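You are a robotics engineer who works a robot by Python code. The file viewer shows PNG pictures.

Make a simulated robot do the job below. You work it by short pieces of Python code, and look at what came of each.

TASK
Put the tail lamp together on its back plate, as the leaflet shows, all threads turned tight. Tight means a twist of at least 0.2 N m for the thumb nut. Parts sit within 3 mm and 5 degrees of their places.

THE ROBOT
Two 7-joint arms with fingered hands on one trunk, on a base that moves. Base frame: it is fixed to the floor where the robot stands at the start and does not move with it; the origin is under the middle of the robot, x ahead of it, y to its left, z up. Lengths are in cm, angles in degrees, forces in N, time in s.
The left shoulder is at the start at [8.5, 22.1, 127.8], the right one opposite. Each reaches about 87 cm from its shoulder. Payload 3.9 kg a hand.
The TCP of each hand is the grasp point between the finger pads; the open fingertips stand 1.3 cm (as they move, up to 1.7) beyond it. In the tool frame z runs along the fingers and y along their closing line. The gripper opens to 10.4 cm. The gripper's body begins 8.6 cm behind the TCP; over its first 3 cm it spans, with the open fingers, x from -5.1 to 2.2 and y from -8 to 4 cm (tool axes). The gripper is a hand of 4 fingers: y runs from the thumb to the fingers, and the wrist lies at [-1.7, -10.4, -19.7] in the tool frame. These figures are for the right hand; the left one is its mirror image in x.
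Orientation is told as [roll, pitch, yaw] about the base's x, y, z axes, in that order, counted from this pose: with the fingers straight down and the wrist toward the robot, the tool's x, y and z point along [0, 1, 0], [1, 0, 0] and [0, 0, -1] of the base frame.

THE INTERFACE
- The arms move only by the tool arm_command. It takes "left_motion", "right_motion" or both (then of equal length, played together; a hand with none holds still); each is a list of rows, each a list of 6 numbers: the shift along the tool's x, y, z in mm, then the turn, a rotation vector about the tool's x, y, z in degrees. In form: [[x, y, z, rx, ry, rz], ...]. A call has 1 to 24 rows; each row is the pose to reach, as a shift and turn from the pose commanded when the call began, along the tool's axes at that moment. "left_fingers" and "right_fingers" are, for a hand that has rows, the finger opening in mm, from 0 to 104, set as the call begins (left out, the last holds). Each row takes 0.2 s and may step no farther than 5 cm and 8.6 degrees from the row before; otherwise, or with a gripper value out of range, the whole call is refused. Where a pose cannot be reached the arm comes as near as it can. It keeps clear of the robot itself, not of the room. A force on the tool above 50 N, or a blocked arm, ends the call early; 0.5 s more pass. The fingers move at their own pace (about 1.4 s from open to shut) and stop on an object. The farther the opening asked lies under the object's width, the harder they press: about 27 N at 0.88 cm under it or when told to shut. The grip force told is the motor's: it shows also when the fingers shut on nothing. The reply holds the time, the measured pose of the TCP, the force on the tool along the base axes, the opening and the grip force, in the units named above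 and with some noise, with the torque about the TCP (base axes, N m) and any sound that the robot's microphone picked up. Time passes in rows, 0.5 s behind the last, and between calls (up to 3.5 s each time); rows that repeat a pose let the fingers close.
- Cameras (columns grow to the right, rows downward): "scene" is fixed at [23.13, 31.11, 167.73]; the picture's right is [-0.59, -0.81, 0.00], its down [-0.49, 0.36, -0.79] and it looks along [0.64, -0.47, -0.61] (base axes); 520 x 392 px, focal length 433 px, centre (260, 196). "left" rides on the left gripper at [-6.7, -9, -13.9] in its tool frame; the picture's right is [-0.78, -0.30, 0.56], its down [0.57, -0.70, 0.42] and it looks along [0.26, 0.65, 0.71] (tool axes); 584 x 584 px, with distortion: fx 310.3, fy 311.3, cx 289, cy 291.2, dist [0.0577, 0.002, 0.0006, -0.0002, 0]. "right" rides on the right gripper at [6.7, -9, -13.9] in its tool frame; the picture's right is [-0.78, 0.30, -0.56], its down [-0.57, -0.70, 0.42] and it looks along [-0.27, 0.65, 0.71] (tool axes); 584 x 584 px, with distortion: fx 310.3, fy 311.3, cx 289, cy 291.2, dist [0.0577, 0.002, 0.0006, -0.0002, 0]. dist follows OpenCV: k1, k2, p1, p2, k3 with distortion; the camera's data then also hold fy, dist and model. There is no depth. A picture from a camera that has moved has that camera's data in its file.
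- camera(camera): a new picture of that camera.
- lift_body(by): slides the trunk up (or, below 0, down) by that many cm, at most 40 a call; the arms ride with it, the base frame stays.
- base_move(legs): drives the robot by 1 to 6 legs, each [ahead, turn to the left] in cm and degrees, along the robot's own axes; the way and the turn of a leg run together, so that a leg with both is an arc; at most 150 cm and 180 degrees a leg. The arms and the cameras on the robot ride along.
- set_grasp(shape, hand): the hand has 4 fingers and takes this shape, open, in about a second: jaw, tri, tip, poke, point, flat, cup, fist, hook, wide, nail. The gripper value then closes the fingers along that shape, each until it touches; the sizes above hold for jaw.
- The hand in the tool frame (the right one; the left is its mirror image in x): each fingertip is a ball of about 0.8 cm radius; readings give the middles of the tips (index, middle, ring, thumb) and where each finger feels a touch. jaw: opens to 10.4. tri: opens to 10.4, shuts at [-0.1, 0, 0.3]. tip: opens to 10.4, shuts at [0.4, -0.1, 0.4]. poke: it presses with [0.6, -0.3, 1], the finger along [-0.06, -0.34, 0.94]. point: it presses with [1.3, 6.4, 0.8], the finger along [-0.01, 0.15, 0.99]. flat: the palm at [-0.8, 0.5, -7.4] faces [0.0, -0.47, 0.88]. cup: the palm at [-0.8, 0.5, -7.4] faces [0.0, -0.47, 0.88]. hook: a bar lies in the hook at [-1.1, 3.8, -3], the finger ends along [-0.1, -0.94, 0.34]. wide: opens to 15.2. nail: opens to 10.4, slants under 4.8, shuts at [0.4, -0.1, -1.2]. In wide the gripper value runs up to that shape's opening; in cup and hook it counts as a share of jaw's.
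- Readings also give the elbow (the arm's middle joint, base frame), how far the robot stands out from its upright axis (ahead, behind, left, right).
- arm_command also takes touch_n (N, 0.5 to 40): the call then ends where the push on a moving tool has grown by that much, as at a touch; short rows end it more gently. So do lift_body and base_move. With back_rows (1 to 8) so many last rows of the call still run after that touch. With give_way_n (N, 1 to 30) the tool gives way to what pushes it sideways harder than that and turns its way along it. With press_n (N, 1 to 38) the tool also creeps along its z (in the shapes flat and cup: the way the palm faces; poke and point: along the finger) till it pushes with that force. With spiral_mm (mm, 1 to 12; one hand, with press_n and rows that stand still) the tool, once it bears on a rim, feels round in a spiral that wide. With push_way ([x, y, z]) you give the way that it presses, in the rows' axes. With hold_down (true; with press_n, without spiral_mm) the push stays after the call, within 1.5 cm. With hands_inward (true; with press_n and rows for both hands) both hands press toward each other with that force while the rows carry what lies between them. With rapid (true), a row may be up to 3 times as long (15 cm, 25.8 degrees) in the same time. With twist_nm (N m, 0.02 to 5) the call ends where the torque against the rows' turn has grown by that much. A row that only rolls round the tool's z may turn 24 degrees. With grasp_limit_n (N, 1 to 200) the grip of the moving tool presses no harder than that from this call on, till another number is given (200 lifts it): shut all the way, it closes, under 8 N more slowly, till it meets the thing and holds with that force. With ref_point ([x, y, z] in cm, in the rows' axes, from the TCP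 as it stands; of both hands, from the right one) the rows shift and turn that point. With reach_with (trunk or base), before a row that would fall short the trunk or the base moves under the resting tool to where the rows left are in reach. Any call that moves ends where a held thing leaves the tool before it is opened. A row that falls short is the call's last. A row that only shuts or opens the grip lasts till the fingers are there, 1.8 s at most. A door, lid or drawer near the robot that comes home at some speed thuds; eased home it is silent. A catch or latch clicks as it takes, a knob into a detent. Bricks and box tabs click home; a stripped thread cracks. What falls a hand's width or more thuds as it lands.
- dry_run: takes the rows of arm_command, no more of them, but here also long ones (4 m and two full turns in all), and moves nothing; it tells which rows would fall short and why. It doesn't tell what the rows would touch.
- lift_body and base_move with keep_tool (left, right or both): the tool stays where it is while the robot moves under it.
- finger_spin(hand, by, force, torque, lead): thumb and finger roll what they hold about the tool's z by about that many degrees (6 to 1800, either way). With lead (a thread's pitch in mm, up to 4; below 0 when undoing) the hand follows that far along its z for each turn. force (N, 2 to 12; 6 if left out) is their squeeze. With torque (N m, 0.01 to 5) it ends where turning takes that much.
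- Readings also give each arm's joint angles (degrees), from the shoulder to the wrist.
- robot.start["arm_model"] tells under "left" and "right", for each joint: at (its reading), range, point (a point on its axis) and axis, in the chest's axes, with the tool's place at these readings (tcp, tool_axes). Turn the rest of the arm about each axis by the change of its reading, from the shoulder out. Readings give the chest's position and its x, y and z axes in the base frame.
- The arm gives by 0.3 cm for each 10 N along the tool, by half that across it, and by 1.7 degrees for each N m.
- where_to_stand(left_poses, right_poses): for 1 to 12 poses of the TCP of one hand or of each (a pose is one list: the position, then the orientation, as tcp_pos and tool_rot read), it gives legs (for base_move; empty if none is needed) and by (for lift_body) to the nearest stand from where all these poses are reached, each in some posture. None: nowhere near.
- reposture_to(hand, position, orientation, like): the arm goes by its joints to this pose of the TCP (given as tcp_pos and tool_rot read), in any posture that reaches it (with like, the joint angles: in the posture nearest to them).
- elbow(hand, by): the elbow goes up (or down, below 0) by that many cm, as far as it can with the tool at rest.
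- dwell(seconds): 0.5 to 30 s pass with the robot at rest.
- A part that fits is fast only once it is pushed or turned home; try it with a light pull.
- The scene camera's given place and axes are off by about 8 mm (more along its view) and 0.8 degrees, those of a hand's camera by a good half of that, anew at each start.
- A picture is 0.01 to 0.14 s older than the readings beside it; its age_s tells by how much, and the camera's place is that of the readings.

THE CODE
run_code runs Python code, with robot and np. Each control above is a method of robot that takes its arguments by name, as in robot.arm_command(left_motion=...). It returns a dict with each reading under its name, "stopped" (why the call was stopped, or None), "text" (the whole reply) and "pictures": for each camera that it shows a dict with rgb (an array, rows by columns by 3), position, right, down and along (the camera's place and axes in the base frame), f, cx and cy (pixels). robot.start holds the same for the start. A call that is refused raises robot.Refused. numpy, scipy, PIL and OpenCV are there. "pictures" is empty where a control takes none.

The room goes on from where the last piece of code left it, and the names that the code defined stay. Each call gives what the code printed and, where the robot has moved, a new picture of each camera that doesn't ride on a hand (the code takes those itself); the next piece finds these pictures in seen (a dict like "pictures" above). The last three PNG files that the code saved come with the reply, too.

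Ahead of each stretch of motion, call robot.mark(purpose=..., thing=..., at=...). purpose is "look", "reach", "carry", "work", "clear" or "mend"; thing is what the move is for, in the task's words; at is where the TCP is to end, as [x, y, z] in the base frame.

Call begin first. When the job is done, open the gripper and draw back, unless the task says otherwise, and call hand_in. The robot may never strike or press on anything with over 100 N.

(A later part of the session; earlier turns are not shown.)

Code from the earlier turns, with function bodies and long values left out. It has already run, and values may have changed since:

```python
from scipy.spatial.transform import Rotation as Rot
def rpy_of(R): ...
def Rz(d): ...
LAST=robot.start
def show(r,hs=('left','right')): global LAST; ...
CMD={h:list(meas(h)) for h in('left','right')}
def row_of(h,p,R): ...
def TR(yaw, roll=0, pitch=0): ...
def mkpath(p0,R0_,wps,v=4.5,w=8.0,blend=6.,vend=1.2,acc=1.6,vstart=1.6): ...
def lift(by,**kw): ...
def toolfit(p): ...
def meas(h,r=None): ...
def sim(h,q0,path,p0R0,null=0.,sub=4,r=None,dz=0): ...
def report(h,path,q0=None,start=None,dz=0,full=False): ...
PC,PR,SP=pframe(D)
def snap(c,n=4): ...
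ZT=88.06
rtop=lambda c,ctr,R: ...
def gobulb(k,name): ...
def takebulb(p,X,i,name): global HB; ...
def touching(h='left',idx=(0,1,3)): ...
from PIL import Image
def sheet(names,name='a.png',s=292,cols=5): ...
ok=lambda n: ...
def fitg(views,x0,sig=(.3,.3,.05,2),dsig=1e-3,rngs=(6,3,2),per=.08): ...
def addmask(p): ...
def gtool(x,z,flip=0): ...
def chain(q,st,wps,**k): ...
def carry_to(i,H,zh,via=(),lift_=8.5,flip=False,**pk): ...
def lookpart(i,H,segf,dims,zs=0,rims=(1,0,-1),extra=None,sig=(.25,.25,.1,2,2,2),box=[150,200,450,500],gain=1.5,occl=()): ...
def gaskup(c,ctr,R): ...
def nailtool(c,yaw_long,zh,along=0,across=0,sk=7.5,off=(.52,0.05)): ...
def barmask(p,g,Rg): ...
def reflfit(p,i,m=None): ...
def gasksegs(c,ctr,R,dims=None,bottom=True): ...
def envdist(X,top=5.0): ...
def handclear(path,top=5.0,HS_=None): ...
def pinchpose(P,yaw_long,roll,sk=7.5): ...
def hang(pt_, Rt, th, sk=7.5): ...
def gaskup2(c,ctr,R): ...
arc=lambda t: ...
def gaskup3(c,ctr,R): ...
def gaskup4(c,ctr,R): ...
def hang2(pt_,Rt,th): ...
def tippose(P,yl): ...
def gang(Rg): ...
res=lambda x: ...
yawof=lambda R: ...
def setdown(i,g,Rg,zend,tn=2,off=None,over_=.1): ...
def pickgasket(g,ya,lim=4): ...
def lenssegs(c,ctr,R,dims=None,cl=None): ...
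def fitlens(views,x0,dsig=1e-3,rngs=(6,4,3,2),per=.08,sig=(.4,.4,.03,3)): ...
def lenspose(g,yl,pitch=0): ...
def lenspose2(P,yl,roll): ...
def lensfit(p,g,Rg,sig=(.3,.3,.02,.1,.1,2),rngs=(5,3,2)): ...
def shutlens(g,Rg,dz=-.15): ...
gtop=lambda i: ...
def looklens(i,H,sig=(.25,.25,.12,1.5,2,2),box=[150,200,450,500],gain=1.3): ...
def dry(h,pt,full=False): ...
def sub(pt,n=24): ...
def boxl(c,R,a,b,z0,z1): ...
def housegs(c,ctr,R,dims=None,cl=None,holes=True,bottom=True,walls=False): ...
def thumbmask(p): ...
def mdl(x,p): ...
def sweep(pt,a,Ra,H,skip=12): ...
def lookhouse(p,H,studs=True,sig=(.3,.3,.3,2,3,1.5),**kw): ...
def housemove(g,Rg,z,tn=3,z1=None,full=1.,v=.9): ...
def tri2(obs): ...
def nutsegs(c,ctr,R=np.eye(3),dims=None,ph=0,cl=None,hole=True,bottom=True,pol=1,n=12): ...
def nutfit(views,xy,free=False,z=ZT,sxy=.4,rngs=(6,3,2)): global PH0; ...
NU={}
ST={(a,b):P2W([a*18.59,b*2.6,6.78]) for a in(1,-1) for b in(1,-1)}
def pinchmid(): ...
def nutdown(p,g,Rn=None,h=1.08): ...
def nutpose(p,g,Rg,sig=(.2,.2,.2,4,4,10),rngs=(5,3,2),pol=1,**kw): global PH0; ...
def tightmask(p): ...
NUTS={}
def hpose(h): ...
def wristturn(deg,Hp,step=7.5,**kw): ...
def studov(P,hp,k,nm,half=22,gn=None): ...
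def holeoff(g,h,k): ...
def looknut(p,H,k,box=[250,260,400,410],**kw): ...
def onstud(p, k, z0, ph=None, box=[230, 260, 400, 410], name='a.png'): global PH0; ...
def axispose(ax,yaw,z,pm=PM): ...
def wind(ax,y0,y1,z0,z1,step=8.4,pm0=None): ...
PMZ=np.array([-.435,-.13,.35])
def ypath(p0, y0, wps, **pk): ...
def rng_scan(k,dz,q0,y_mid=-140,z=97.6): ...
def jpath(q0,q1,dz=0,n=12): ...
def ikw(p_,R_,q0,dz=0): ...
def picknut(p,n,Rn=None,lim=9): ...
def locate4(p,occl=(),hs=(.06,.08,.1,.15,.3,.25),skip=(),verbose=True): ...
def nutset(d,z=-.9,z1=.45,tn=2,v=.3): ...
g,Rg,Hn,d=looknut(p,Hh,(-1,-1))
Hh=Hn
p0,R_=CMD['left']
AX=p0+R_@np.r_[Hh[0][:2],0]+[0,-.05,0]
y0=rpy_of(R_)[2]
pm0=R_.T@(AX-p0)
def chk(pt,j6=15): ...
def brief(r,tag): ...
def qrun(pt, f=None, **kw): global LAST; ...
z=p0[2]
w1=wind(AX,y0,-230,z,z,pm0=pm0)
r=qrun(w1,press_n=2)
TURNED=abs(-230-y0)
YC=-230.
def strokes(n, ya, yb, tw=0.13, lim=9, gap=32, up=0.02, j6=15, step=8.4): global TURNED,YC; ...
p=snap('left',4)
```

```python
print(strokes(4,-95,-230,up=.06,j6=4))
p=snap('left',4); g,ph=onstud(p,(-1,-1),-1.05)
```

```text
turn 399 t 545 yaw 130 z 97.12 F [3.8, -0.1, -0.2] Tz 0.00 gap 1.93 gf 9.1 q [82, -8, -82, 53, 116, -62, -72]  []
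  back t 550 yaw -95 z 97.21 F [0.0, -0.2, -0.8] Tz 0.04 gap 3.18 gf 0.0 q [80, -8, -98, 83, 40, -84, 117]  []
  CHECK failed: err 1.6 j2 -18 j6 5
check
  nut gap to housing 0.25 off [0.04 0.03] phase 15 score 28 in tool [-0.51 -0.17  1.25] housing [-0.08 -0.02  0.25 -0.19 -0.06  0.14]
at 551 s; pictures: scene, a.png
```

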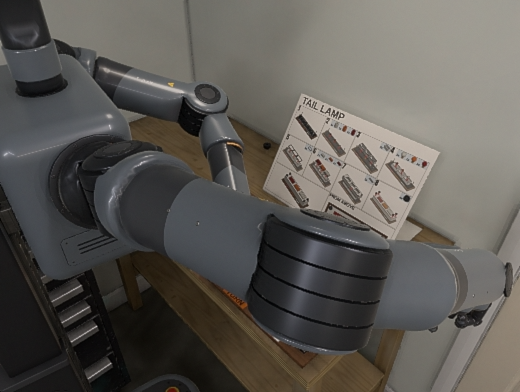

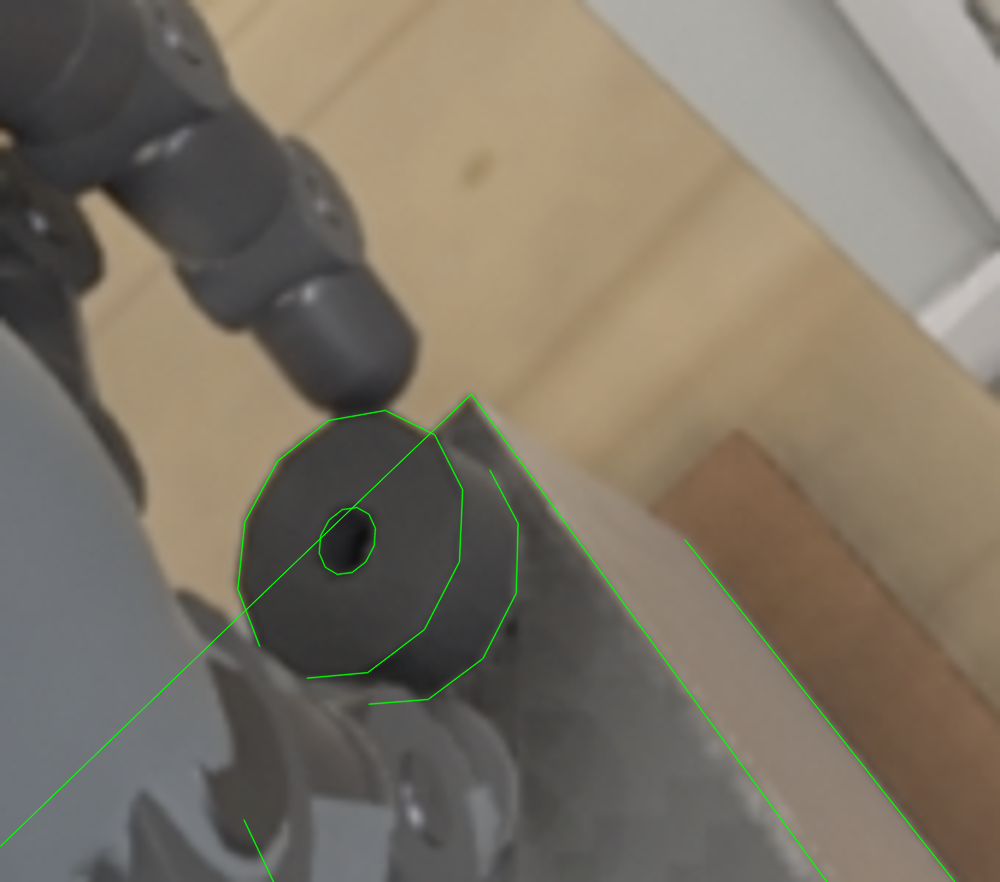

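```python
print(PR.T@(g-ST[(-1,-1)]))
p0,R_=CMD['left']
for dz in(0,-3,-6,-9):
    qq=LAST['left_joint angles']
    for d_ in np.linspace(0,dz,8): qq,er=ikw(p0,R_,qq,dz=d_)
    w=wind(AX,-95,-235,p0[2],p0[2]); o=sim('left',list(qq),w,(p0,R_),dz=dz); qs=np.array([x[0] for x in o])
    print(dz,qq.round(0),'min|j6| %.0f j2min %.0f err %.1f'%(np.abs(qs[:,5]).min(),qs[:,1].min(),max(x[1] for x in o)),qs[-1].round(0),'elbz %.0f'%min(x[3][2] for x in o))
```

```text
[-0.04  0.07 -0.85]
0 [ 80.  -8. -97.  83.  40. -85. 117.] min|j6| 10 j2min -19 err 1.6 [ 104.  -19. -146.   41.   28.   61.   61.] elbz 127
-3 [ 82.  -6. -94.  87.  42. -88. 116.] min|j6| 20 j2min -7 err 0.0 [ 84.  -7. -78.  54. 117. -68. -74.] elbz 125
-6 [ 84.  -5. -91.  90.  44. -90. 115.] min|j6| 29 j2min -5 err 0.0 [ 85.  -5. -75.  58. 115. -70. -71.] elbz 123
-9 [ 86.  -3. -87.  92.  45. -93. 113.] min|j6| 37 j2min -3 err 0.0 [ 86.  -3. -71.  61. 114. -72. -68.] elbz 121
at 551 s; pictures: none, as the robot has not moved
```

```python
r=lift(-6,keep_tool='left')
p=snap('left',4); g,ph=onstud(p,(-1,-1),-.95)
def recentre(p,g):
    global AX
    pt_,Rt=toolfit(p); p0,R_=CMD['left']; e=Rt.T@(g-pt_); AX=p0+R_@np.r_[e[:2],0]; return e
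print(recentre(p,g),AX)
def strokes(n,ya,yb,tw=.13,lim=9,gap=32,up=.02,j6=8,step=8.4):
    global YC,TURNED,AX
    for i in range(n):
        p0,R_=CMD['left']; z=p0[2]; pm0=R_.T@(AX-p0); pm0[2]=0
        if abs(YC-ya)>1:
            w=[(p0,R_)]+wind(AX,YC,ya,z,z+up,pm0=pm0,step=step)
            if not chk(w,j6): return 'check'
            r=qrun(w,gap); YC=ya; brief(r,'back')
            if r['stopped'] or np.linalg.norm(r['left_wrist_force'])>4: return 'back'
        z=CMD['left'][0][2]; w=[axispose(AX,ya,z)]+wind(AX,ya,yb,z,z-abs(yb-ya)/3600,step=step)
        if not chk(w,j6): return 'check'
        r=qrun(w,0,grasp_limit_n=lim,twist_nm=tw); y=r['left_tool_rot'][2]; y=y-360*round((y-(ya+yb)/2)/360); YC=y if r['stopped'] else yb; TURNED+=ya-YC; brief(r,'turn %d'%TURNED)
        if r['stopped']: return 'stop'
        AX=AX+np.r_[r['left_wrist_force'][:2],0]/45
        if np.linalg.norm(r['left_wrist_force'])>6: return 'force'
print(strokes(4,-95,-235,up=.03))
p=snap('left',4); g,ph=onstud(p,(-1,-1),-1.05); print(PR.T@(g-ST[(-1,-1)]))
```

```text
t 552.2 stopped: None base [88.52, 25.73, -93.2] chest [88.37, 25.88, 127.47]
  left [59.44, -12.16, 97.23] [0.1, 0.1, -95.2] F [0.0, -0.1, 0.3] T [0.02, 0.01, 0.03] gap 3.18 gf 0.0 q [84.5, -4.7, -90.8, 89.5, 44.1, -89.8, 114.7] elb [95.91, -9.43, 122.71]
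  right [41.55, -24.06, 96.27] [-0.1, -0.1, -104.0] F [1.0, 0.5, 0.0] T [-0.02, 0.02, -0.01] gap 3.28 gf 0.1 q [91.6, 100.4, -121.9, 99.0, -102.8, 23.1, -140.4] elb [38.36, 13.84, 136.36]
  nut gap to housing 0.25 off [0.04 0.03] phase 15 score 25 in tool [-0.49 -0.12  1.27] housing [-0.08 -0.01  0.24 -0.17 -0.04  0.25]
[-0.49 -0.12  1.27] [ 59.08 -12.13  97.22]
  turn 539 t 556 yaw 125 z 97.06 F [5.6, 2.4, 0.7] Tz 0.02 gap 2.35 gf 8.7 q [86, -5, -77, 57, 118, -69, -72]  []
force
  nut gap to housing 0.00 off [0.04 0.05] phase 18 score 25 in tool [-0.29  0.04  1.31] housing [-0.05  0.02  0.24 -0.09 -0.43  0.51]
[ 0.03  0.14 -0.98]
at 556 s; pictures: scene, a.png
```

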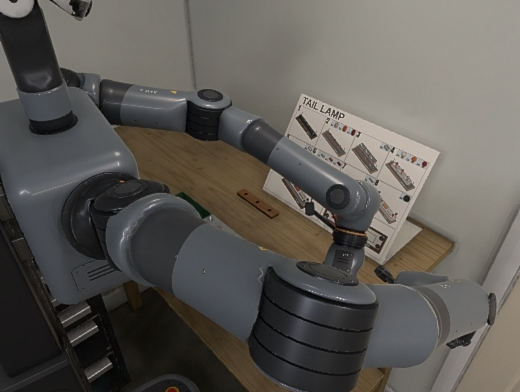

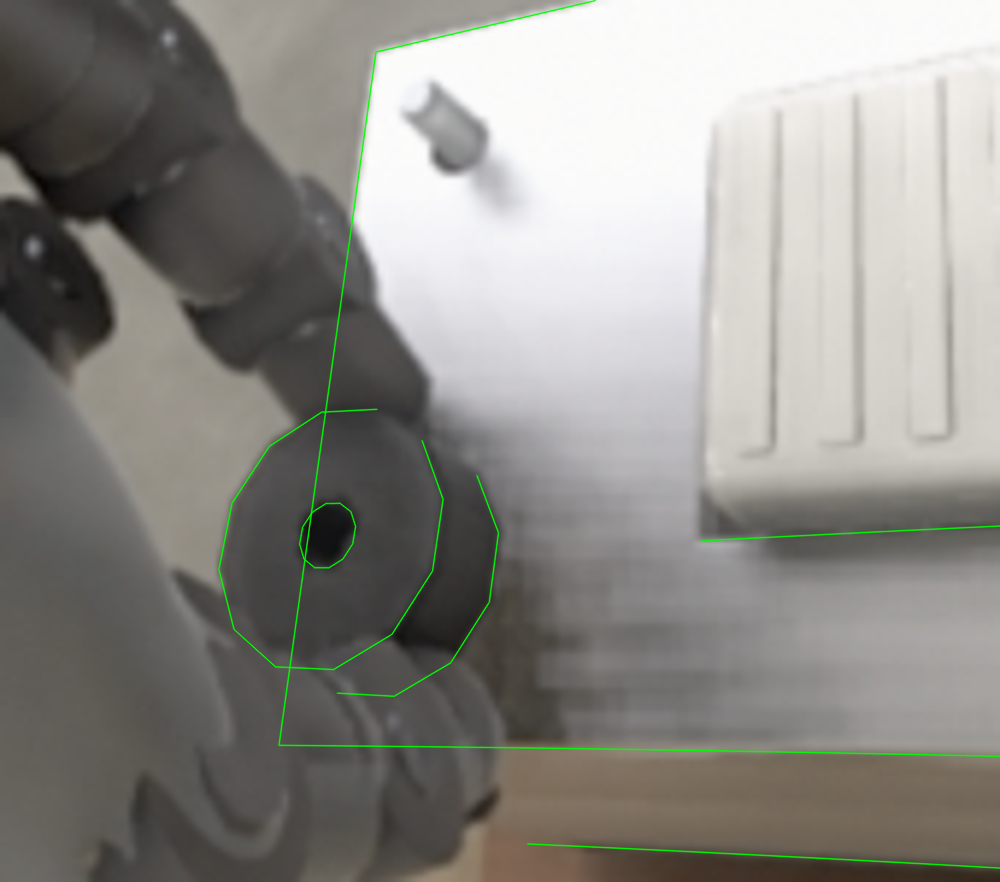

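```python
def axcorr(F,deg,k=24.):
    M=np.eye(2)-Rz(-deg)[:2,:2]; return np.r_[np.linalg.solve(M,np.array(F[:2]))/k,0]
AX=AX-np.r_[5.6,2.4,0]/45+axcorr([5.6,2.4],140); print(AX)
def strokes(n,ya,yb,tw=.13,lim=9,gap=32,up=.02,j6=8,step=8.4):
    global YC,TURNED,AX
    for i in range(n):
        p0,R_=CMD['left']; z=p0[2]; pm0=R_.T@(AX-p0); pm0[2]=0
        if abs(YC-ya)>1:
            w=[axispose(AX,YC,z)]+wind(AX,YC,ya,z,z+up,step=step)
            if not chk(w,j6): return 'check'
            r=qrun(w,gap); YC=ya; brief(r,'back')
            if r['stopped'] or np.linalg.norm(r['left_wrist_force'])>4: return 'back'
        z=CMD['left'][0][2]; w=[axispose(AX,ya,z)]+wind(AX,ya,yb,z,z-abs(yb-ya)/3600,step=step)
        if not chk(w,j6): return 'check'
        r=qrun(w,0,grasp_limit_n=lim,twist_nm=tw); y=r['left_tool_rot'][2]; y=y-360*round((y-(ya+yb)/2)/360); YC=y if r['stopped'] else yb; TURNED+=ya-YC; brief(r,'turn %d'%TURNED)
        if r['stopped']: return 'stop'
        AX=AX+.8*axcorr(r['left_wrist_force'],ya-yb)
        if np.linalg.norm(r['left_wrist_force'])>7: return 'force'
print(strokes(4,-95,-235,up=.04)); print(AX)
p=snap('left',4); g,ph=onstud(p,(-1,-1),-1.1); print(PR.T@(g-ST[(-1,-1)]))
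```

```text
[ 59.21 -12.13  97.22]
  back t 560 yaw -95 z 97.12 F [0.6, 0.4, -0.1] Tz -0.01 gap 3.23 gf 0.0 q [95, -4, -96, 91, 54, -83, 121]  []
  turn 679 t 565 yaw 125 z 97.12 F [1.0, 2.1, 0.4] Tz 0.03 gap 1.89 gf 9.0 q [88, -5, -79, 58, 120, -68, -72]  []
  CHECK failed: err 11.7 j2 -22 j6 1
check
[ 59.24 -12.1   97.22]
  nut gap to housing -0.07 off [0.03 0.  ] phase 11 score 23 in tool [-0.42  0.04  1.48] housing [-0.06  0.02  0.25 -0.2  -0.33  0.45]
[-0.    0.11 -1.07]
at 565 s; pictures: scene, a.png
```

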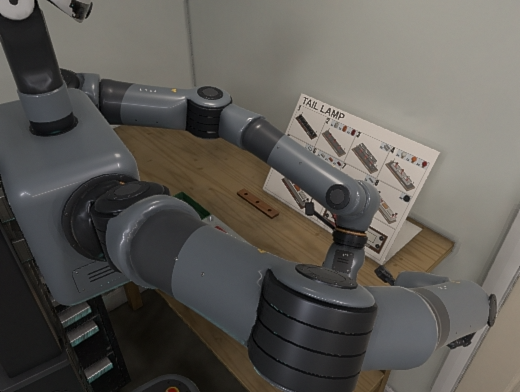

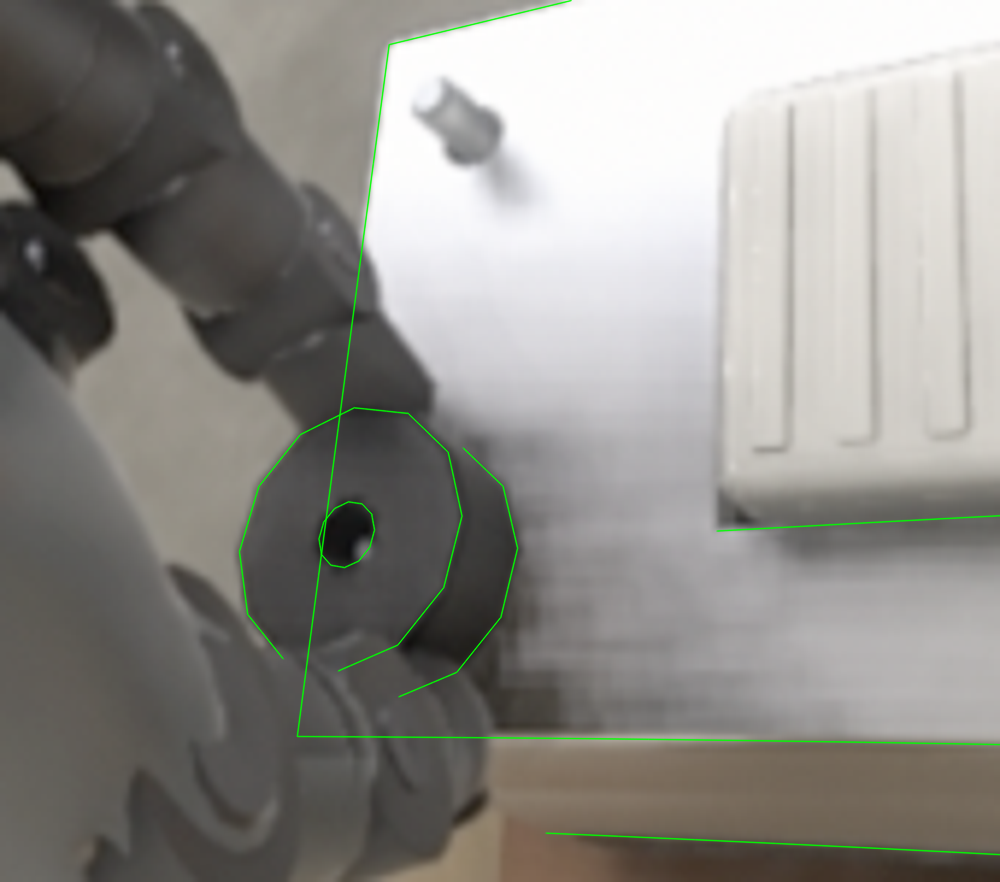

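```python
def chk(pt,j6=0): return True
print(strokes(4,-95,-235,up=.03)); print(AX)
p=snap('left',4); g,ph=onstud(p,(-1,-1),-1.15); print(PR.T@(g-ST[(-1,-1)]))
```

```text
back t 570 yaw -95 z 97.11 F [0.0, 0.3, 0.8] Tz 0.00 gap 3.14 gf 0.1 q [90, -4, -93, 90, 49, -87, 118]  []
  turn 819 t 575 yaw 125 z 97.22 F [-2.2, -0.2, 0.2] Tz 0.04 gap 2.07 gf 8.9 q [86, -5, -77, 59, 118, -69, -71]  []
  back t 580 yaw -95 z 97.16 F [0.4, -0.8, -0.3] Tz -0.01 gap 3.26 gf 0.1 q [94, -4, -96, 90, 52, -84, 121]  []
  turn 959 t 584 yaw 125 z 97.19 F [-1.4, -0.6, 1.5] Tz 0.00 gap 2.16 gf 4.5 q [88, -5, -78, 58, 120, -68, -72]  []
  back t 590 yaw -95 z 97.11 F [-0.7, -0.8, -0.4] Tz 0.00 gap 3.10 gf 0.0 q [90, -4, -93, 90, 49, -87, 118]  []
  turn 1099 t 594 yaw 125 z 97.13 F [2.0, 2.7, 0.5] Tz 0.02 gap 2.07 gf 9.4 q [87, -5, -78, 58, 119, -68, -72]  []
  back t 599 yaw -95 z 97.08 F [-0.4, -0.1, -0.4] Tz 0.00 gap 3.18 gf 0.0 q [94, -4, -95, 91, 52, -85, 120]  []
  turn 1239 t 604 yaw 125 z 96.99 F [-2.3, -2.4, 0.3] Tz 0.07 gap 1.77 gf 8.9 q [88, -5, -78, 58, 120, -68, -72]  []
None
[ 59.18 -12.08  97.22]
  nut gap to housing -0.11 off [ 0.01 -0.05] phase 17 score 26 in tool [-0.31 -0.01  1.57] housing [-0.04  0.04  0.23 -0.26 -0.03  0.31]
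[-0.03  0.08 -1.19]
at 604 s; pictures: scene, a.png
```

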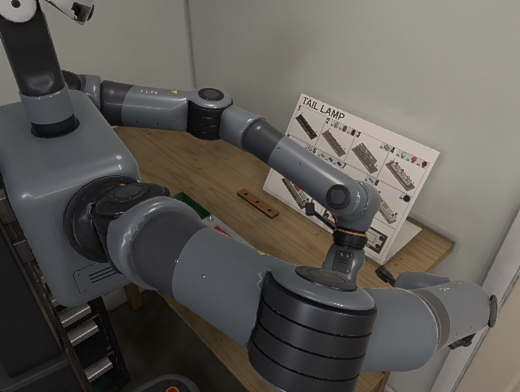

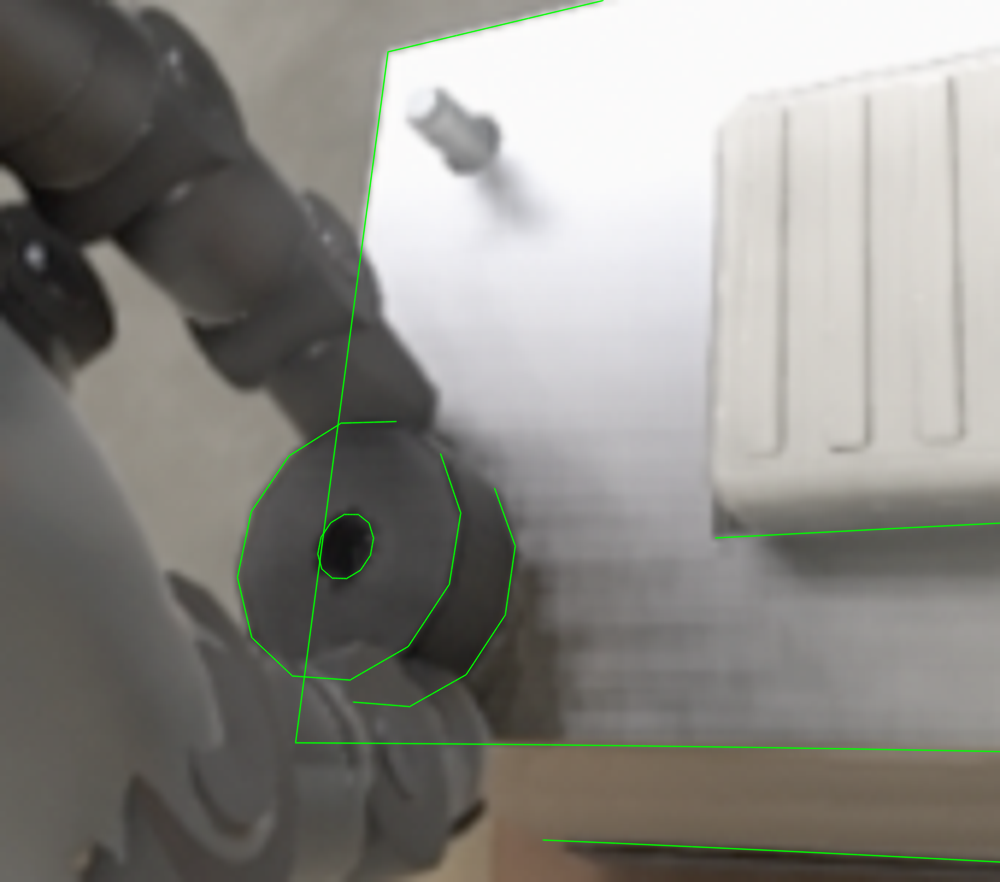

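```python
res=strokes(1,-95,-235,up=0.0,tw=.15,lim=14); print(res,LAST['left_touch'],LAST['left_fingertips'],LAST['left_ft_torque'])
p=snap('left',4); g,ph=onstud(p,(-1,-1),-1.22); print(PR.T@(g-ST[(-1,-1)]))
```

```text
back t 609 yaw -95 z 97.11 F [0.0, 0.0, -0.3] Tz -0.04 gap 3.02 gf 0.0 q [92, -4, -94, 90, 51, -86, 120]  []
  turn 1379 t 614 yaw 125 z 96.90 F [2.2, 0.0, 0.2] Tz 0.10 gap 1.92 gf 14.2 q [87, -5, -77, 58, 118, -68, -72]  []
None [[-0.75, 1.15, 0.36], None, None, [-0.13, -1.37, 0.3]] [[-0.79, 1.55, 0.43], [1.09, -0.16, -5.81], [3.02, -0.5, -6.39], [0.03, -1.87, 0.29]] [-0.03, -0.02, 0.1]
  nut gap to housing -0.12 off [ 0.01 -0.05] phase 1 score 22 in tool [-0.42 -0.02  1.52] housing [-0.05  0.09  0.15 -0.2   0.09  0.29]
[-0.04  0.09 -1.28]
at 614 s; pictures: scene, a.png
```

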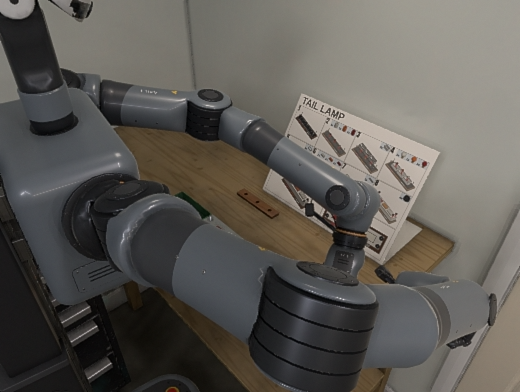

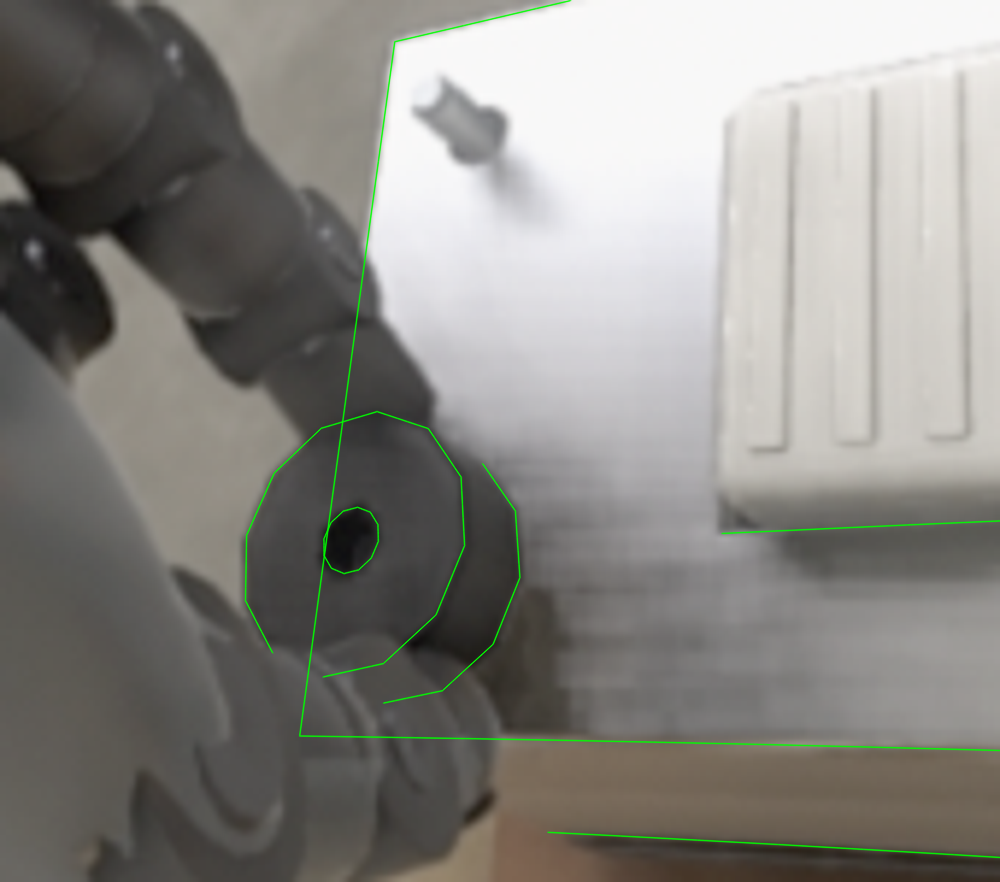

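```python
for i in range(3):
    res=strokes(1,-95,-235,up=0.0,tw=.24,lim=16); print(res,LAST['left_touch'],LAST['left_ft_torque'])
    p=snap('left',4); g,ph=onstud(p,(-1,-1),-1.3); print(PR.T@(g-ST[(-1,-1)]))
    if res or LAST['left_ft_torque'][2]>.22: break
```

```text
back t 619 yaw -95 z 97.02 F [0.0, 0.5, 0.3] Tz 0.00 gap 3.07 gf 0.1 q [94, -4, -96, 90, 53, -84, 121]  []
  turn 1513 t 625 yaw 131 z 97.06 F [-1.3, 1.5, 0.1] Tz 0.22 gap 1.75 gf 16.0 q [87, -2, -80, 64, 118, -62, -65] stopped in row 18 (left hand): the torque grew by the amount asked; the commanded pose is now the measured one []
stop [[-0.77, 1.02, 0.33], None, None, [-0.01, -1.31, 0.3]] [0.0, 0.01, 0.22]
  nut gap to housing -0.10 off [ 0.   -0.05] phase 10 score 23 in tool [-0.34  0.01  1.54] housing [-0.05  0.07  0.2  -0.21  0.03  0.25]
[-0.05  0.09 -1.22]
at 625 s; pictures: scene, a.png
```

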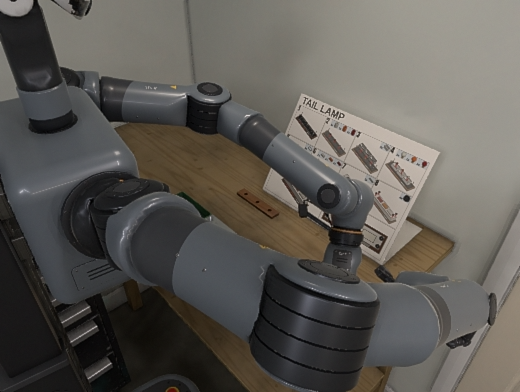

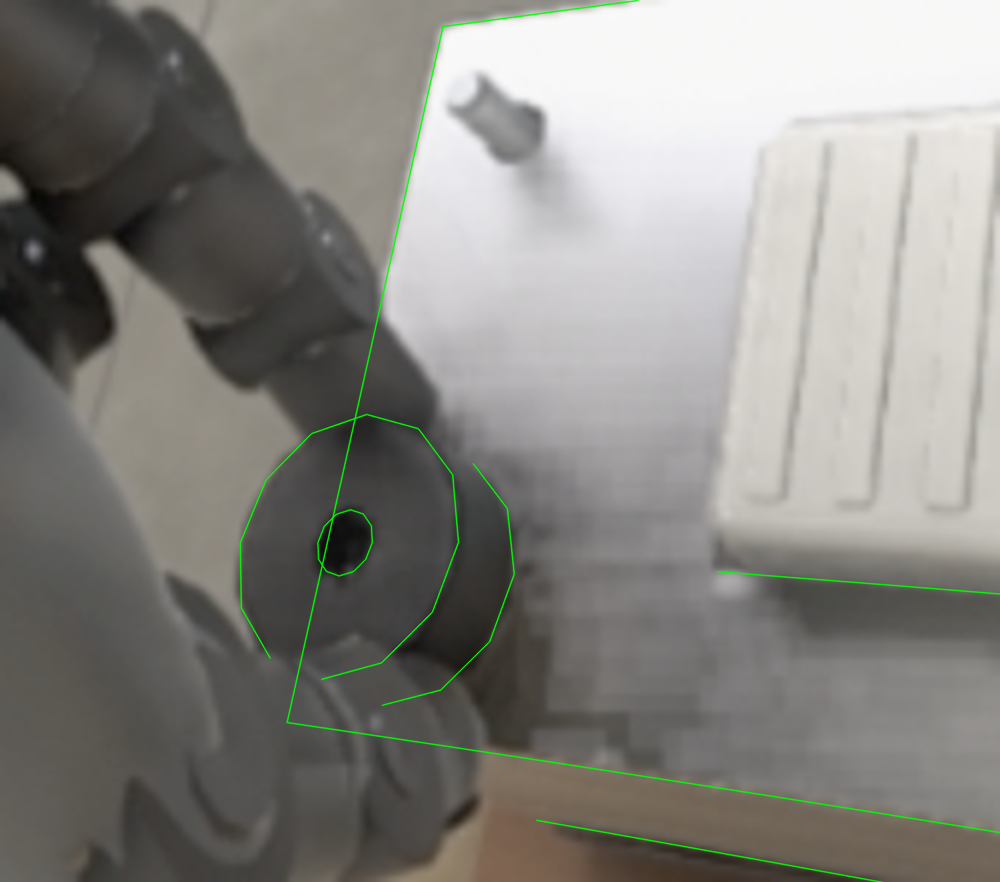

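```python
def nudge(deg,lim=None,tw=None,hold=2,step=2.):
    global YC,TURNED
    p0,R_=CMD['left']; piv=p0+R_@np.array([-.38,-.1,0]); n=int(np.ceil(abs(deg)/step)); pt=[]
    for i in range(1,n+1):
        dR=Rz(-deg*i/n); pt.append((piv+dR@(p0-piv),dR@R_))
    kw={}
    if lim: kw['grasp_limit_n']=lim
    if tw: kw['twist_nm']=tw
    r=qrun(pt+[pt[-1]]*hold,**kw); y=r['left_tool_rot'][2]; y=y-360*round((y-YC)/360); TURNED+=YC-y; YC=y; brief(r,'nudge %d'%TURNED); print('  ',r['left_ft_torque'],r.get('left_touch'),r['left_fingertips'][0],r['left_fingertips'][3]); return r
r=nudge(8,lim=20)
p=snap('left',4); g,ph=onstud(p,(-1,-1),-1.3)
```

```text
nudge 1521 t 626 yaw 124 z 96.98 F [1.8, 0.1, 1.0] Tz 0.25 gap 1.74 gf 20.2 q [86, -6, -77, 56, 119, -70, -74]  []
   [-0.04, -0.01, 0.25] [[-0.81, 1.01, 0.41], None, None, [-0.11, -1.44, 0.29]] [-0.8, 1.5, 0.42] [-0.07, -2.03, 0.27]
  nut gap to housing -0.13 off [ 0.01 -0.03] phase 12 score 18 in tool [-0.44 -0.04  1.56] housing [-0.07  0.07  0.23 -0.14  0.07  0.3 ]
at 626 s; pictures: scene, a.png
```

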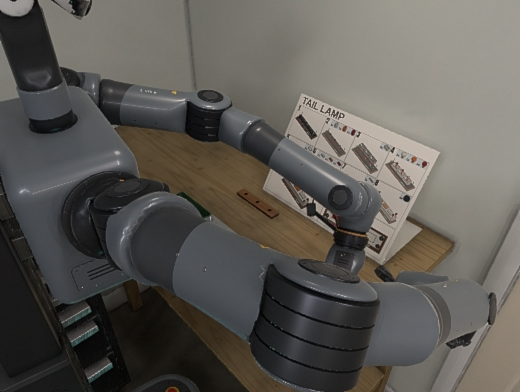

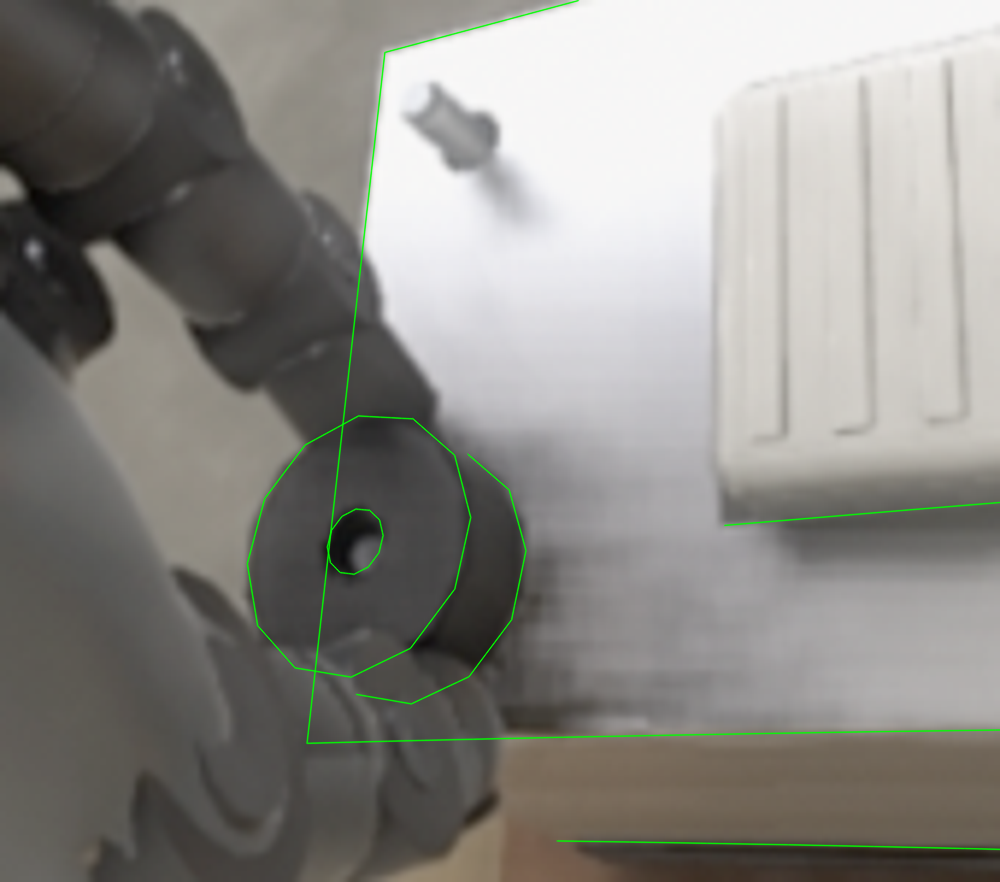

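```python
p=snap('left',12); L123=p; g,ph=onstud(p,(-1,-1),-1.3,box=[260,320,330,390],name='b.png')
x0,y0_,x1,y1=260,320,330,390; a_=p['rgb'][y0_:y1,x0:x1].astype(float); a_=np.clip((a_-15)*4,0,255).astype(np.uint8); Image.fromarray(a_).resize((980,980),Image.BICUBIC).save('a.png')
```

```text
nut gap to housing -0.13 off [ 0.01 -0.03] phase 12 score 18 in tool [-0.44 -0.04  1.56] housing [-0.07  0.07  0.23 -0.14  0.07  0.31]
at 626 s; pictures: b.png, a.png
```

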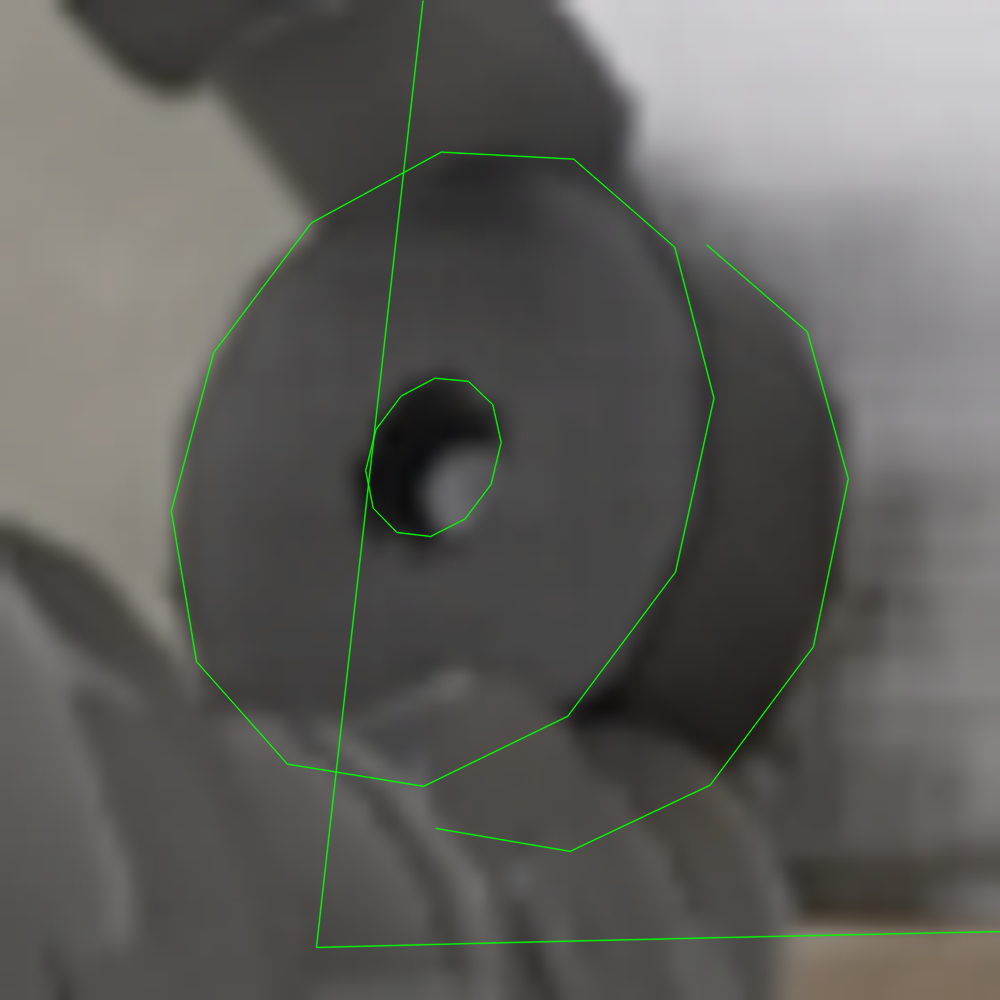

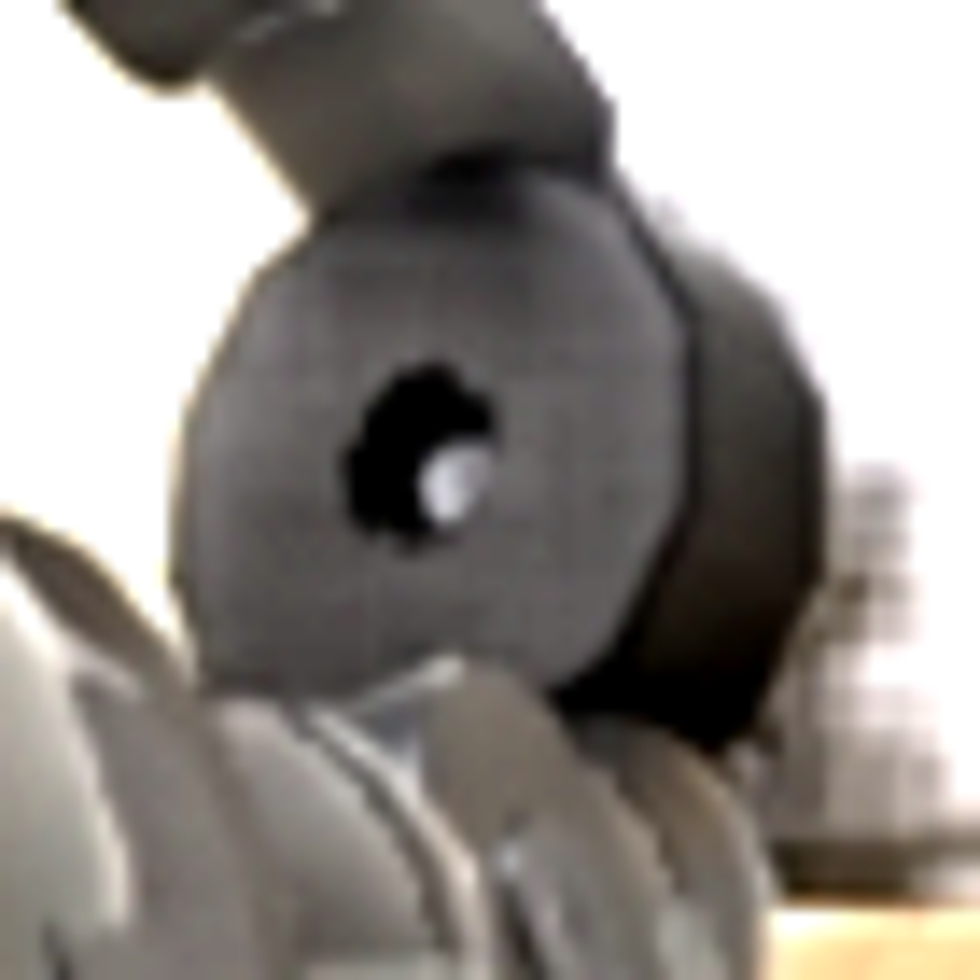

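```python
NUTS[(-1,-1)]=2; AXB=AX.copy()
nW=np.array([.1128,-.9936,0]); W0=np.array([171.99,-46.03,ZT]); PLD=np.array([-.19,.98,0]); PLD/=np.linalg.norm(PLD)
HB=[((-.9,2.4,.38),.9),((-.95,3.5,-.9),.95),((-1.1,4.4,-3.3),1.05),((-1.2,3,-7.3),1.3),((1.1,3.2,-3.5),1.05),((3.3,3.0,-3.8),1.05),((3.1,.4,-4),1.),((0,-2.7,.3),.95),((0,-3.8,-2.2),1.3),((0,-5,-5.5),1.8),((-6.7,-9,-13.9),2.),((1.7,-10.4,-19.7),5.),((1,-7,-15),4.5)]+[((x_,y_,z_),0) for x_ in(-2.5,5.1) for y_ in(-8,4) for z_ in(-8.6,-12.9)]
def leanR(yaw,roll): R_=TR(yaw); return Rot.from_rotvec(np.radians(roll)*(R_@PLD)).as_matrix()@R_
def nutgrasp(n,yaw,roll): R_=leanR(yaw,roll); return n+[0,0,1.12]-R_@PMZ,R_
def clr(p_,R_):
    X=[(p_+R_@np.array(t),r_) for t,r_ in HB]
    return dict(wall=round(min(-(x_-W0)@nW-r_ for x_,r_ in X),1),leaf=round(min(envdist(x_)['leaf']-r_ for x_,r_ in X),1),table=round(min(x_[2]-ZT-r_ for x_,r_ in X[1:7]+X[8:]),1))
print(leanR(-173,15)[:,2])
for k in(4,3):
    print('nut',k,'from edge',-(NU[k][0]-W0)@nW,'phase',NU[k][1])
    for yaw,roll in[(-173,10),(-173,15),(-173,20),(-160,15),(-160,20),(-145,20),(-145,25),(-18,0),(-18,-8),(-18,-15),(-30,-10),(-5,-15)]:
        for sg in(1,):
            p_,R_=nutgrasp(NU[k][0],yaw,-roll); 
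            if R_[:,2]@nW<-.01: p_,R_=nutgrasp(NU[k][0],yaw,roll)
            qq,er=ikw(p_,R_,[50,50,-90,40,0,20 if yaw<-90 else -40,90 if yaw<-90 else 120]); print('  ',yaw,roll,clr(p_,R_),qq.round(0),round(er,1),'lean',round(float(R_[:,2]@nW),2))
```

```text
[-0.02 -0.26 -0.97]
nut 4 from edge 4.69021820112059 phase 26.159517534393782
   -173 10 {'wall': np.float64(0.6), 'leaf': np.float64(6.5), 'table': np.float64(1.4)} [  72.   37. -145.   21.   46.   68.   51.] 12.5 lean 0.17
   -173 15 {'wall': np.float64(1.1), 'leaf': np.float64(6.2), 'table': np.float64(1.4)} [  72.   38. -145.   24.   41.   62.   47.] 4.8 lean 0.25
   -173 20 {'wall': np.float64(1.5), 'leaf': np.float64(6.0), 'table': np.float64(1.4)} [  62.   37. -114.   12.    8.   63.   49.] 0.0 lean 0.34
   -160 15 {'wall': np.float64(0.5), 'leaf': np.float64(5.9), 'table': np.float64(1.4)} [ 63.  46. -98.  29. -12.  49.  67.] 0.0 lean 0.26
   -160 20 {'wall': np.float64(1.0), 'leaf': np.float64(5.3), 'table': np.float64(1.4)} [ 60.  52. -93.  40. -15.  40.  64.] 0.0 lean 0.34
   -145 20 {'wall': np.float64(0.5), 'leaf': np.float64(5.6), 'table': np.float64(1.4)} [ 62.  57. -97.  53. -17.  22.  79.] 0.0 lean 0.33
   -145 25 {'wall': np.float64(0.9), 'leaf': np.float64(4.9), 'table': np.float64(1.4)} [ 60.  60. -93.  59. -18.  16.  75.] 0.0 lean 0.4
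   -18 0 {'wall': np.float64(0.7), 'leaf': np.float64(-4.1), 'table': np.float64(1.4)} [ 61.  33. -73.  49.  43. -81. 112.] 0.0 lean 0.0
   -18 -8 {'wall': np.float64(1.6), 'leaf': np.float64(-1.8), 'table': np.float64(1.4)} [ 57.  40. -71.  61.  39. -78. 120.] 0.0 lean 0.11
   -18 -15 {'wall': np.float64(1.9), 'leaf': np.float64(0.2), 'table': np.float64(1.3)} [ 53.  45. -69.  69.  35. -74. 127.] 0.0 lean 0.21
   -30 -10 {'wall': np.float64(0.8), 'leaf': np.float64(0.9), 'table': np.float64(1.4)} [ 55.  47. -73.  69.  38. -69. 115.] 0.0 lean 0.12
   -5 -15 {'wall': np.float64(2.0), 'leaf': np.float64(-2.0), 'table': np.float64(1.3)} [ 55.  38. -67.  61.  35. -81. 134.] 0.0 lean 0.24
nut 3 from edge 4.68659303813353 phase 20.667179249057046
   -173 10 {'wall': np.float64(0.6), 'leaf': np.float64(13.3), 'table': np.float64(1.4)} [  71.   43. -145.   21.   55.   75.   46.] 20.3 lean 0.17
   -173 15 {'wall': np.float64(1.1), 'leaf': np.float64(13.2), 'table': np.float64(1.4)} [  69.   43. -145.   21.   52.   71.   42.] 13.7 lean 0.25
   -173 20 {'wall': np.float64(1.5), 'leaf': np.float64(13.2), 'table': np.float64(1.4)} [  68.   44. -145.   23.   48.   67.   37.] 6.3 lean 0.34
   -160 15 {'wall': np.float64(0.5), 'leaf': np.float64(12.4), 'table': np.float64(1.4)} [  66.   42. -145.   17.   42.   60.   53.] 1.8 lean 0.26
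   -160 20 {'wall': np.float64(0.9), 'leaf': np.float64(12.1), 'table': np.float64(1.4)} [ 57.  50. -92.  26. -10.  52.  56.] 0.0 lean 0.34
   -145 20 {'wall': np.float64(0.5), 'leaf': np.float64(11.4), 'table': np.float64(1.4)} [ 57.  60. -92.  46. -14.  31.  71.] 0.0 lean 0.33
   -145 25 {'wall': np.float64(0.9), 'leaf': np.float64(10.9), 'table': np.float64(1.4)} [ 54.  63. -87.  53. -15.  24.  66.] 0.0 lean 0.4
   -18 0 {'wall': np.float64(0.7), 'leaf': np.float64(2.8), 'table': np.float64(1.4)} [ 58.  42. -73.  54.  44. -77. 109.] 0.0 lean 0.0
   -18 -8 {'wall': np.float64(1.6), 'leaf': np.float64(4.8), 'table': np.float64(1.4)} [ 54.  49. -71.  64.  41. -72. 117.] 0.0 lean 0.11
   -18 -15 {'wall': np.float64(1.9), 'leaf': np.float64(6.6), 'table': np.float64(1.3)} [ 51.  53. -70.  70.  38. -67. 123.] 0.0 lean 0.21
   -30 -10 {'wall': np.float64(0.8), 'leaf': np.float64(6.9), 'table': np.float64(1.4)} [ 53.  55. -73.  70.  41. -62. 111.] 0.0 lean 0.12
   -5 -15 {'wall': np.float64(2.0), 'leaf': np.float64(4.1), 'table': np.float64(1.3)} [ 52.  47. -67.  64.  38. -76. 131.] 0.0 lean 0.24
at 626 s; pictures: none, as the robot has not moved
```

```python
def nutgrasp(n,yaw,roll,h=1.15): R_=leanR(yaw,roll); return n+[0,0,h]-R_@PMZ,R_
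g4,R4=nutgrasp(NU[4][0],-158,20); print(g4,R4[:,2],clr(g4,R4)); hv4=g4-R4[:,2]*3.5
a,Ra=CMD['left']
W=[(a+[0,0,3.5],Ra),((70,-17,101),TR(-180)),((90,-20,100),TR(-140)),((112,-25,99),leanR(-145,8)),((118,-37,97),leanR(-155,17)),(hv4,R4)]
pt=[(a,Ra)]+mkpath(a,Ra,W,v=4.9,w=8.4,vend=.9); print(len(pt)); q=report('left',pt,full=True); dry('left',sub(pt))
m={}
for p_,R_ in pt:
    for k,v in clr(p_,R_).items(): m[k]=min(m.get(k,99),float(v))
print(m); handclear(pt[4:],6.4)
```

```text
[116.41 -47.93  89.69] [ 0.07 -0.34 -0.94] {'wall': np.float64(0.9), 'leaf': np.float64(5.3), 'table': np.float64(1.4)}
26
left rows 26 link-axis dist {'chest': 35.1, 'studs': 22.4, 'bench': 17.8, 'leaf': 18.8} min elbow z 124.7 ikerr 0.0 margins [66 16 19  7 29 44 92] end q [ 69  61 -87  66 134 -31 -79] elb [128.  -7. 127.]
[ 59. -12.  97.] [ 87.  -6. -77.  56. 119. -70. -74.] 0.0 elb [ 95.  -9. 125.] wr [ 63. -22. 117.]
[ 59. -12.  99.] [ 88.  -5. -76.  57. 119. -70. -73.] 0.0 elb [ 95.  -9. 125.] wr [ 63. -22. 118.]
[ 59. -12. 101.] [ 89.  -0. -76.  64. 120. -68. -67.] 0.0 elb [ 97. -10. 127.] wr [ 64. -22. 120.]
[ 61. -13. 101.] [ 89.   7. -79.  73. 118. -61. -58.] 0.0 elb [100. -12. 127.] wr [ 67. -22. 120.]
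[ 63. -14. 101.] [ 89.  13. -81.  82. 117. -54. -49.] 0.0 elb [103. -13. 128.] wr [ 70. -21. 120.]
[ 64. -15. 101.] [ 91.  18. -85.  89. 114. -47. -39.] 0.0 elb [106. -13. 130.] wr [ 73. -21. 120.]
[ 66. -15. 101.] [ 93.  23. -89.  96. 110. -40. -28.] 0.0 elb [108. -13. 131.] wr [ 75. -21. 120.]
[ 67. -16. 101.] [ 96.  28. -94. 102. 105. -33. -15.] 0.0 elb [109. -13. 133.] wr [ 77. -20. 121.]
[ 69. -17. 101.] [ 101.   31. -100.  107.   97.  -26.    0.] 0.0 elb [111. -13. 136.] wr [ 79. -19. 121.]
[ 72. -17. 101.] [ 104.   36. -107.  114.   82.  -20.   20.] 0.0 elb [113. -12. 138.] wr [ 82. -18. 121.]
[ 76. -18. 101.] [ 100.   44. -108.  120.   65.  -23.   37.] 0.0 elb [117. -12. 137.] wr [ 86. -17. 120.]
[ 80. -18. 101.] [  95.   52. -107.  125.   54.  -28.   46.] 0.0 elb [121. -10. 135.] wr [ 90. -17. 120.]
[ 84. -19. 100.] [  90.   59. -106.  130.   46.  -32.   54.] 0.0 elb [125.  -9. 134.] wr [ 94. -16. 120.]
[ 88. -20. 100.] [  87.   67. -106.  133.   41.  -34.   58.] 0.0 elb [128.  -6. 134.] wr [ 98. -15. 120.]
[ 93. -21. 100.] [  85.   75. -108.  136.   39.  -32.   57.] 0.0 elb [131.  -3. 134.] wr [102. -15. 120.]
[ 97. -22. 100.] [  86.   82. -111.  136.   40.  -28.   50.] 0.0 elb [133.  -0. 135.] wr [106. -16. 119.]
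[102. -23.  99.] [  88.   89. -115.  135.   44.  -23.   40.] 0.0 elb [135.   3. 136.] wr [111. -16. 119.]
[106. -24.  99.] [  91.   94. -120.  134.   53.  -18.   26.] 0.0 elb [136.   5. 137.] wr [115. -17. 119.]
[111. -26.  99.] [  97.   95. -126.  130.   68.  -15.    8.] 0.0 elb [136.   6. 138.] wr [119. -19. 118.]
[114. -29.  98.] [ 100.   92. -128.  122.   93.  -12.  -19.] 0.0 elb [135.   4. 138.] wr [122. -21. 118.]
[116. -33.  98.] [  91.   88. -114.  110.  117.  -16.  -46.] 0.0 elb [134.   2. 137.] wr [125. -25. 117.]
[117. -38.  97.] [  81.   82. -102.   97.  128.  -21.  -62.] 0.0 elb [134.  -0. 134.] wr [126. -29. 115.]
[117. -41.  95.] [ 75.  75. -95.  86. 132. -25. -71.] 0.0 elb [132.  -3. 131.] wr [126. -33. 114.]
[117. -44.  94.] [ 72.  68. -91.  76. 134. -28. -75.] 0.0 elb [130.  -5. 129.] wr [126. -35. 112.]
[116. -46.  93.] [ 70.  64. -88.  70. 134. -30. -78.] 0.0 elb [129.  -6. 128.] wr [125. -37. 112.]
[116. -47.  93.] [ 70.  62. -87.  66. 134. -31. -80.] 0.0 elb [128.  -7. 127.] wr [125. -38. 111.]
every row is in reach
{'wall': 2.1, 'leaf': 3.7, 'table': 4.7}
  hand clearance {'table': 6.2, 'refl': 7.7, 'board': 12.6, 'stud': 7.3, 'leaf': 3.7, 'wall': 1.9}
at 626 s; pictures: scene
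```

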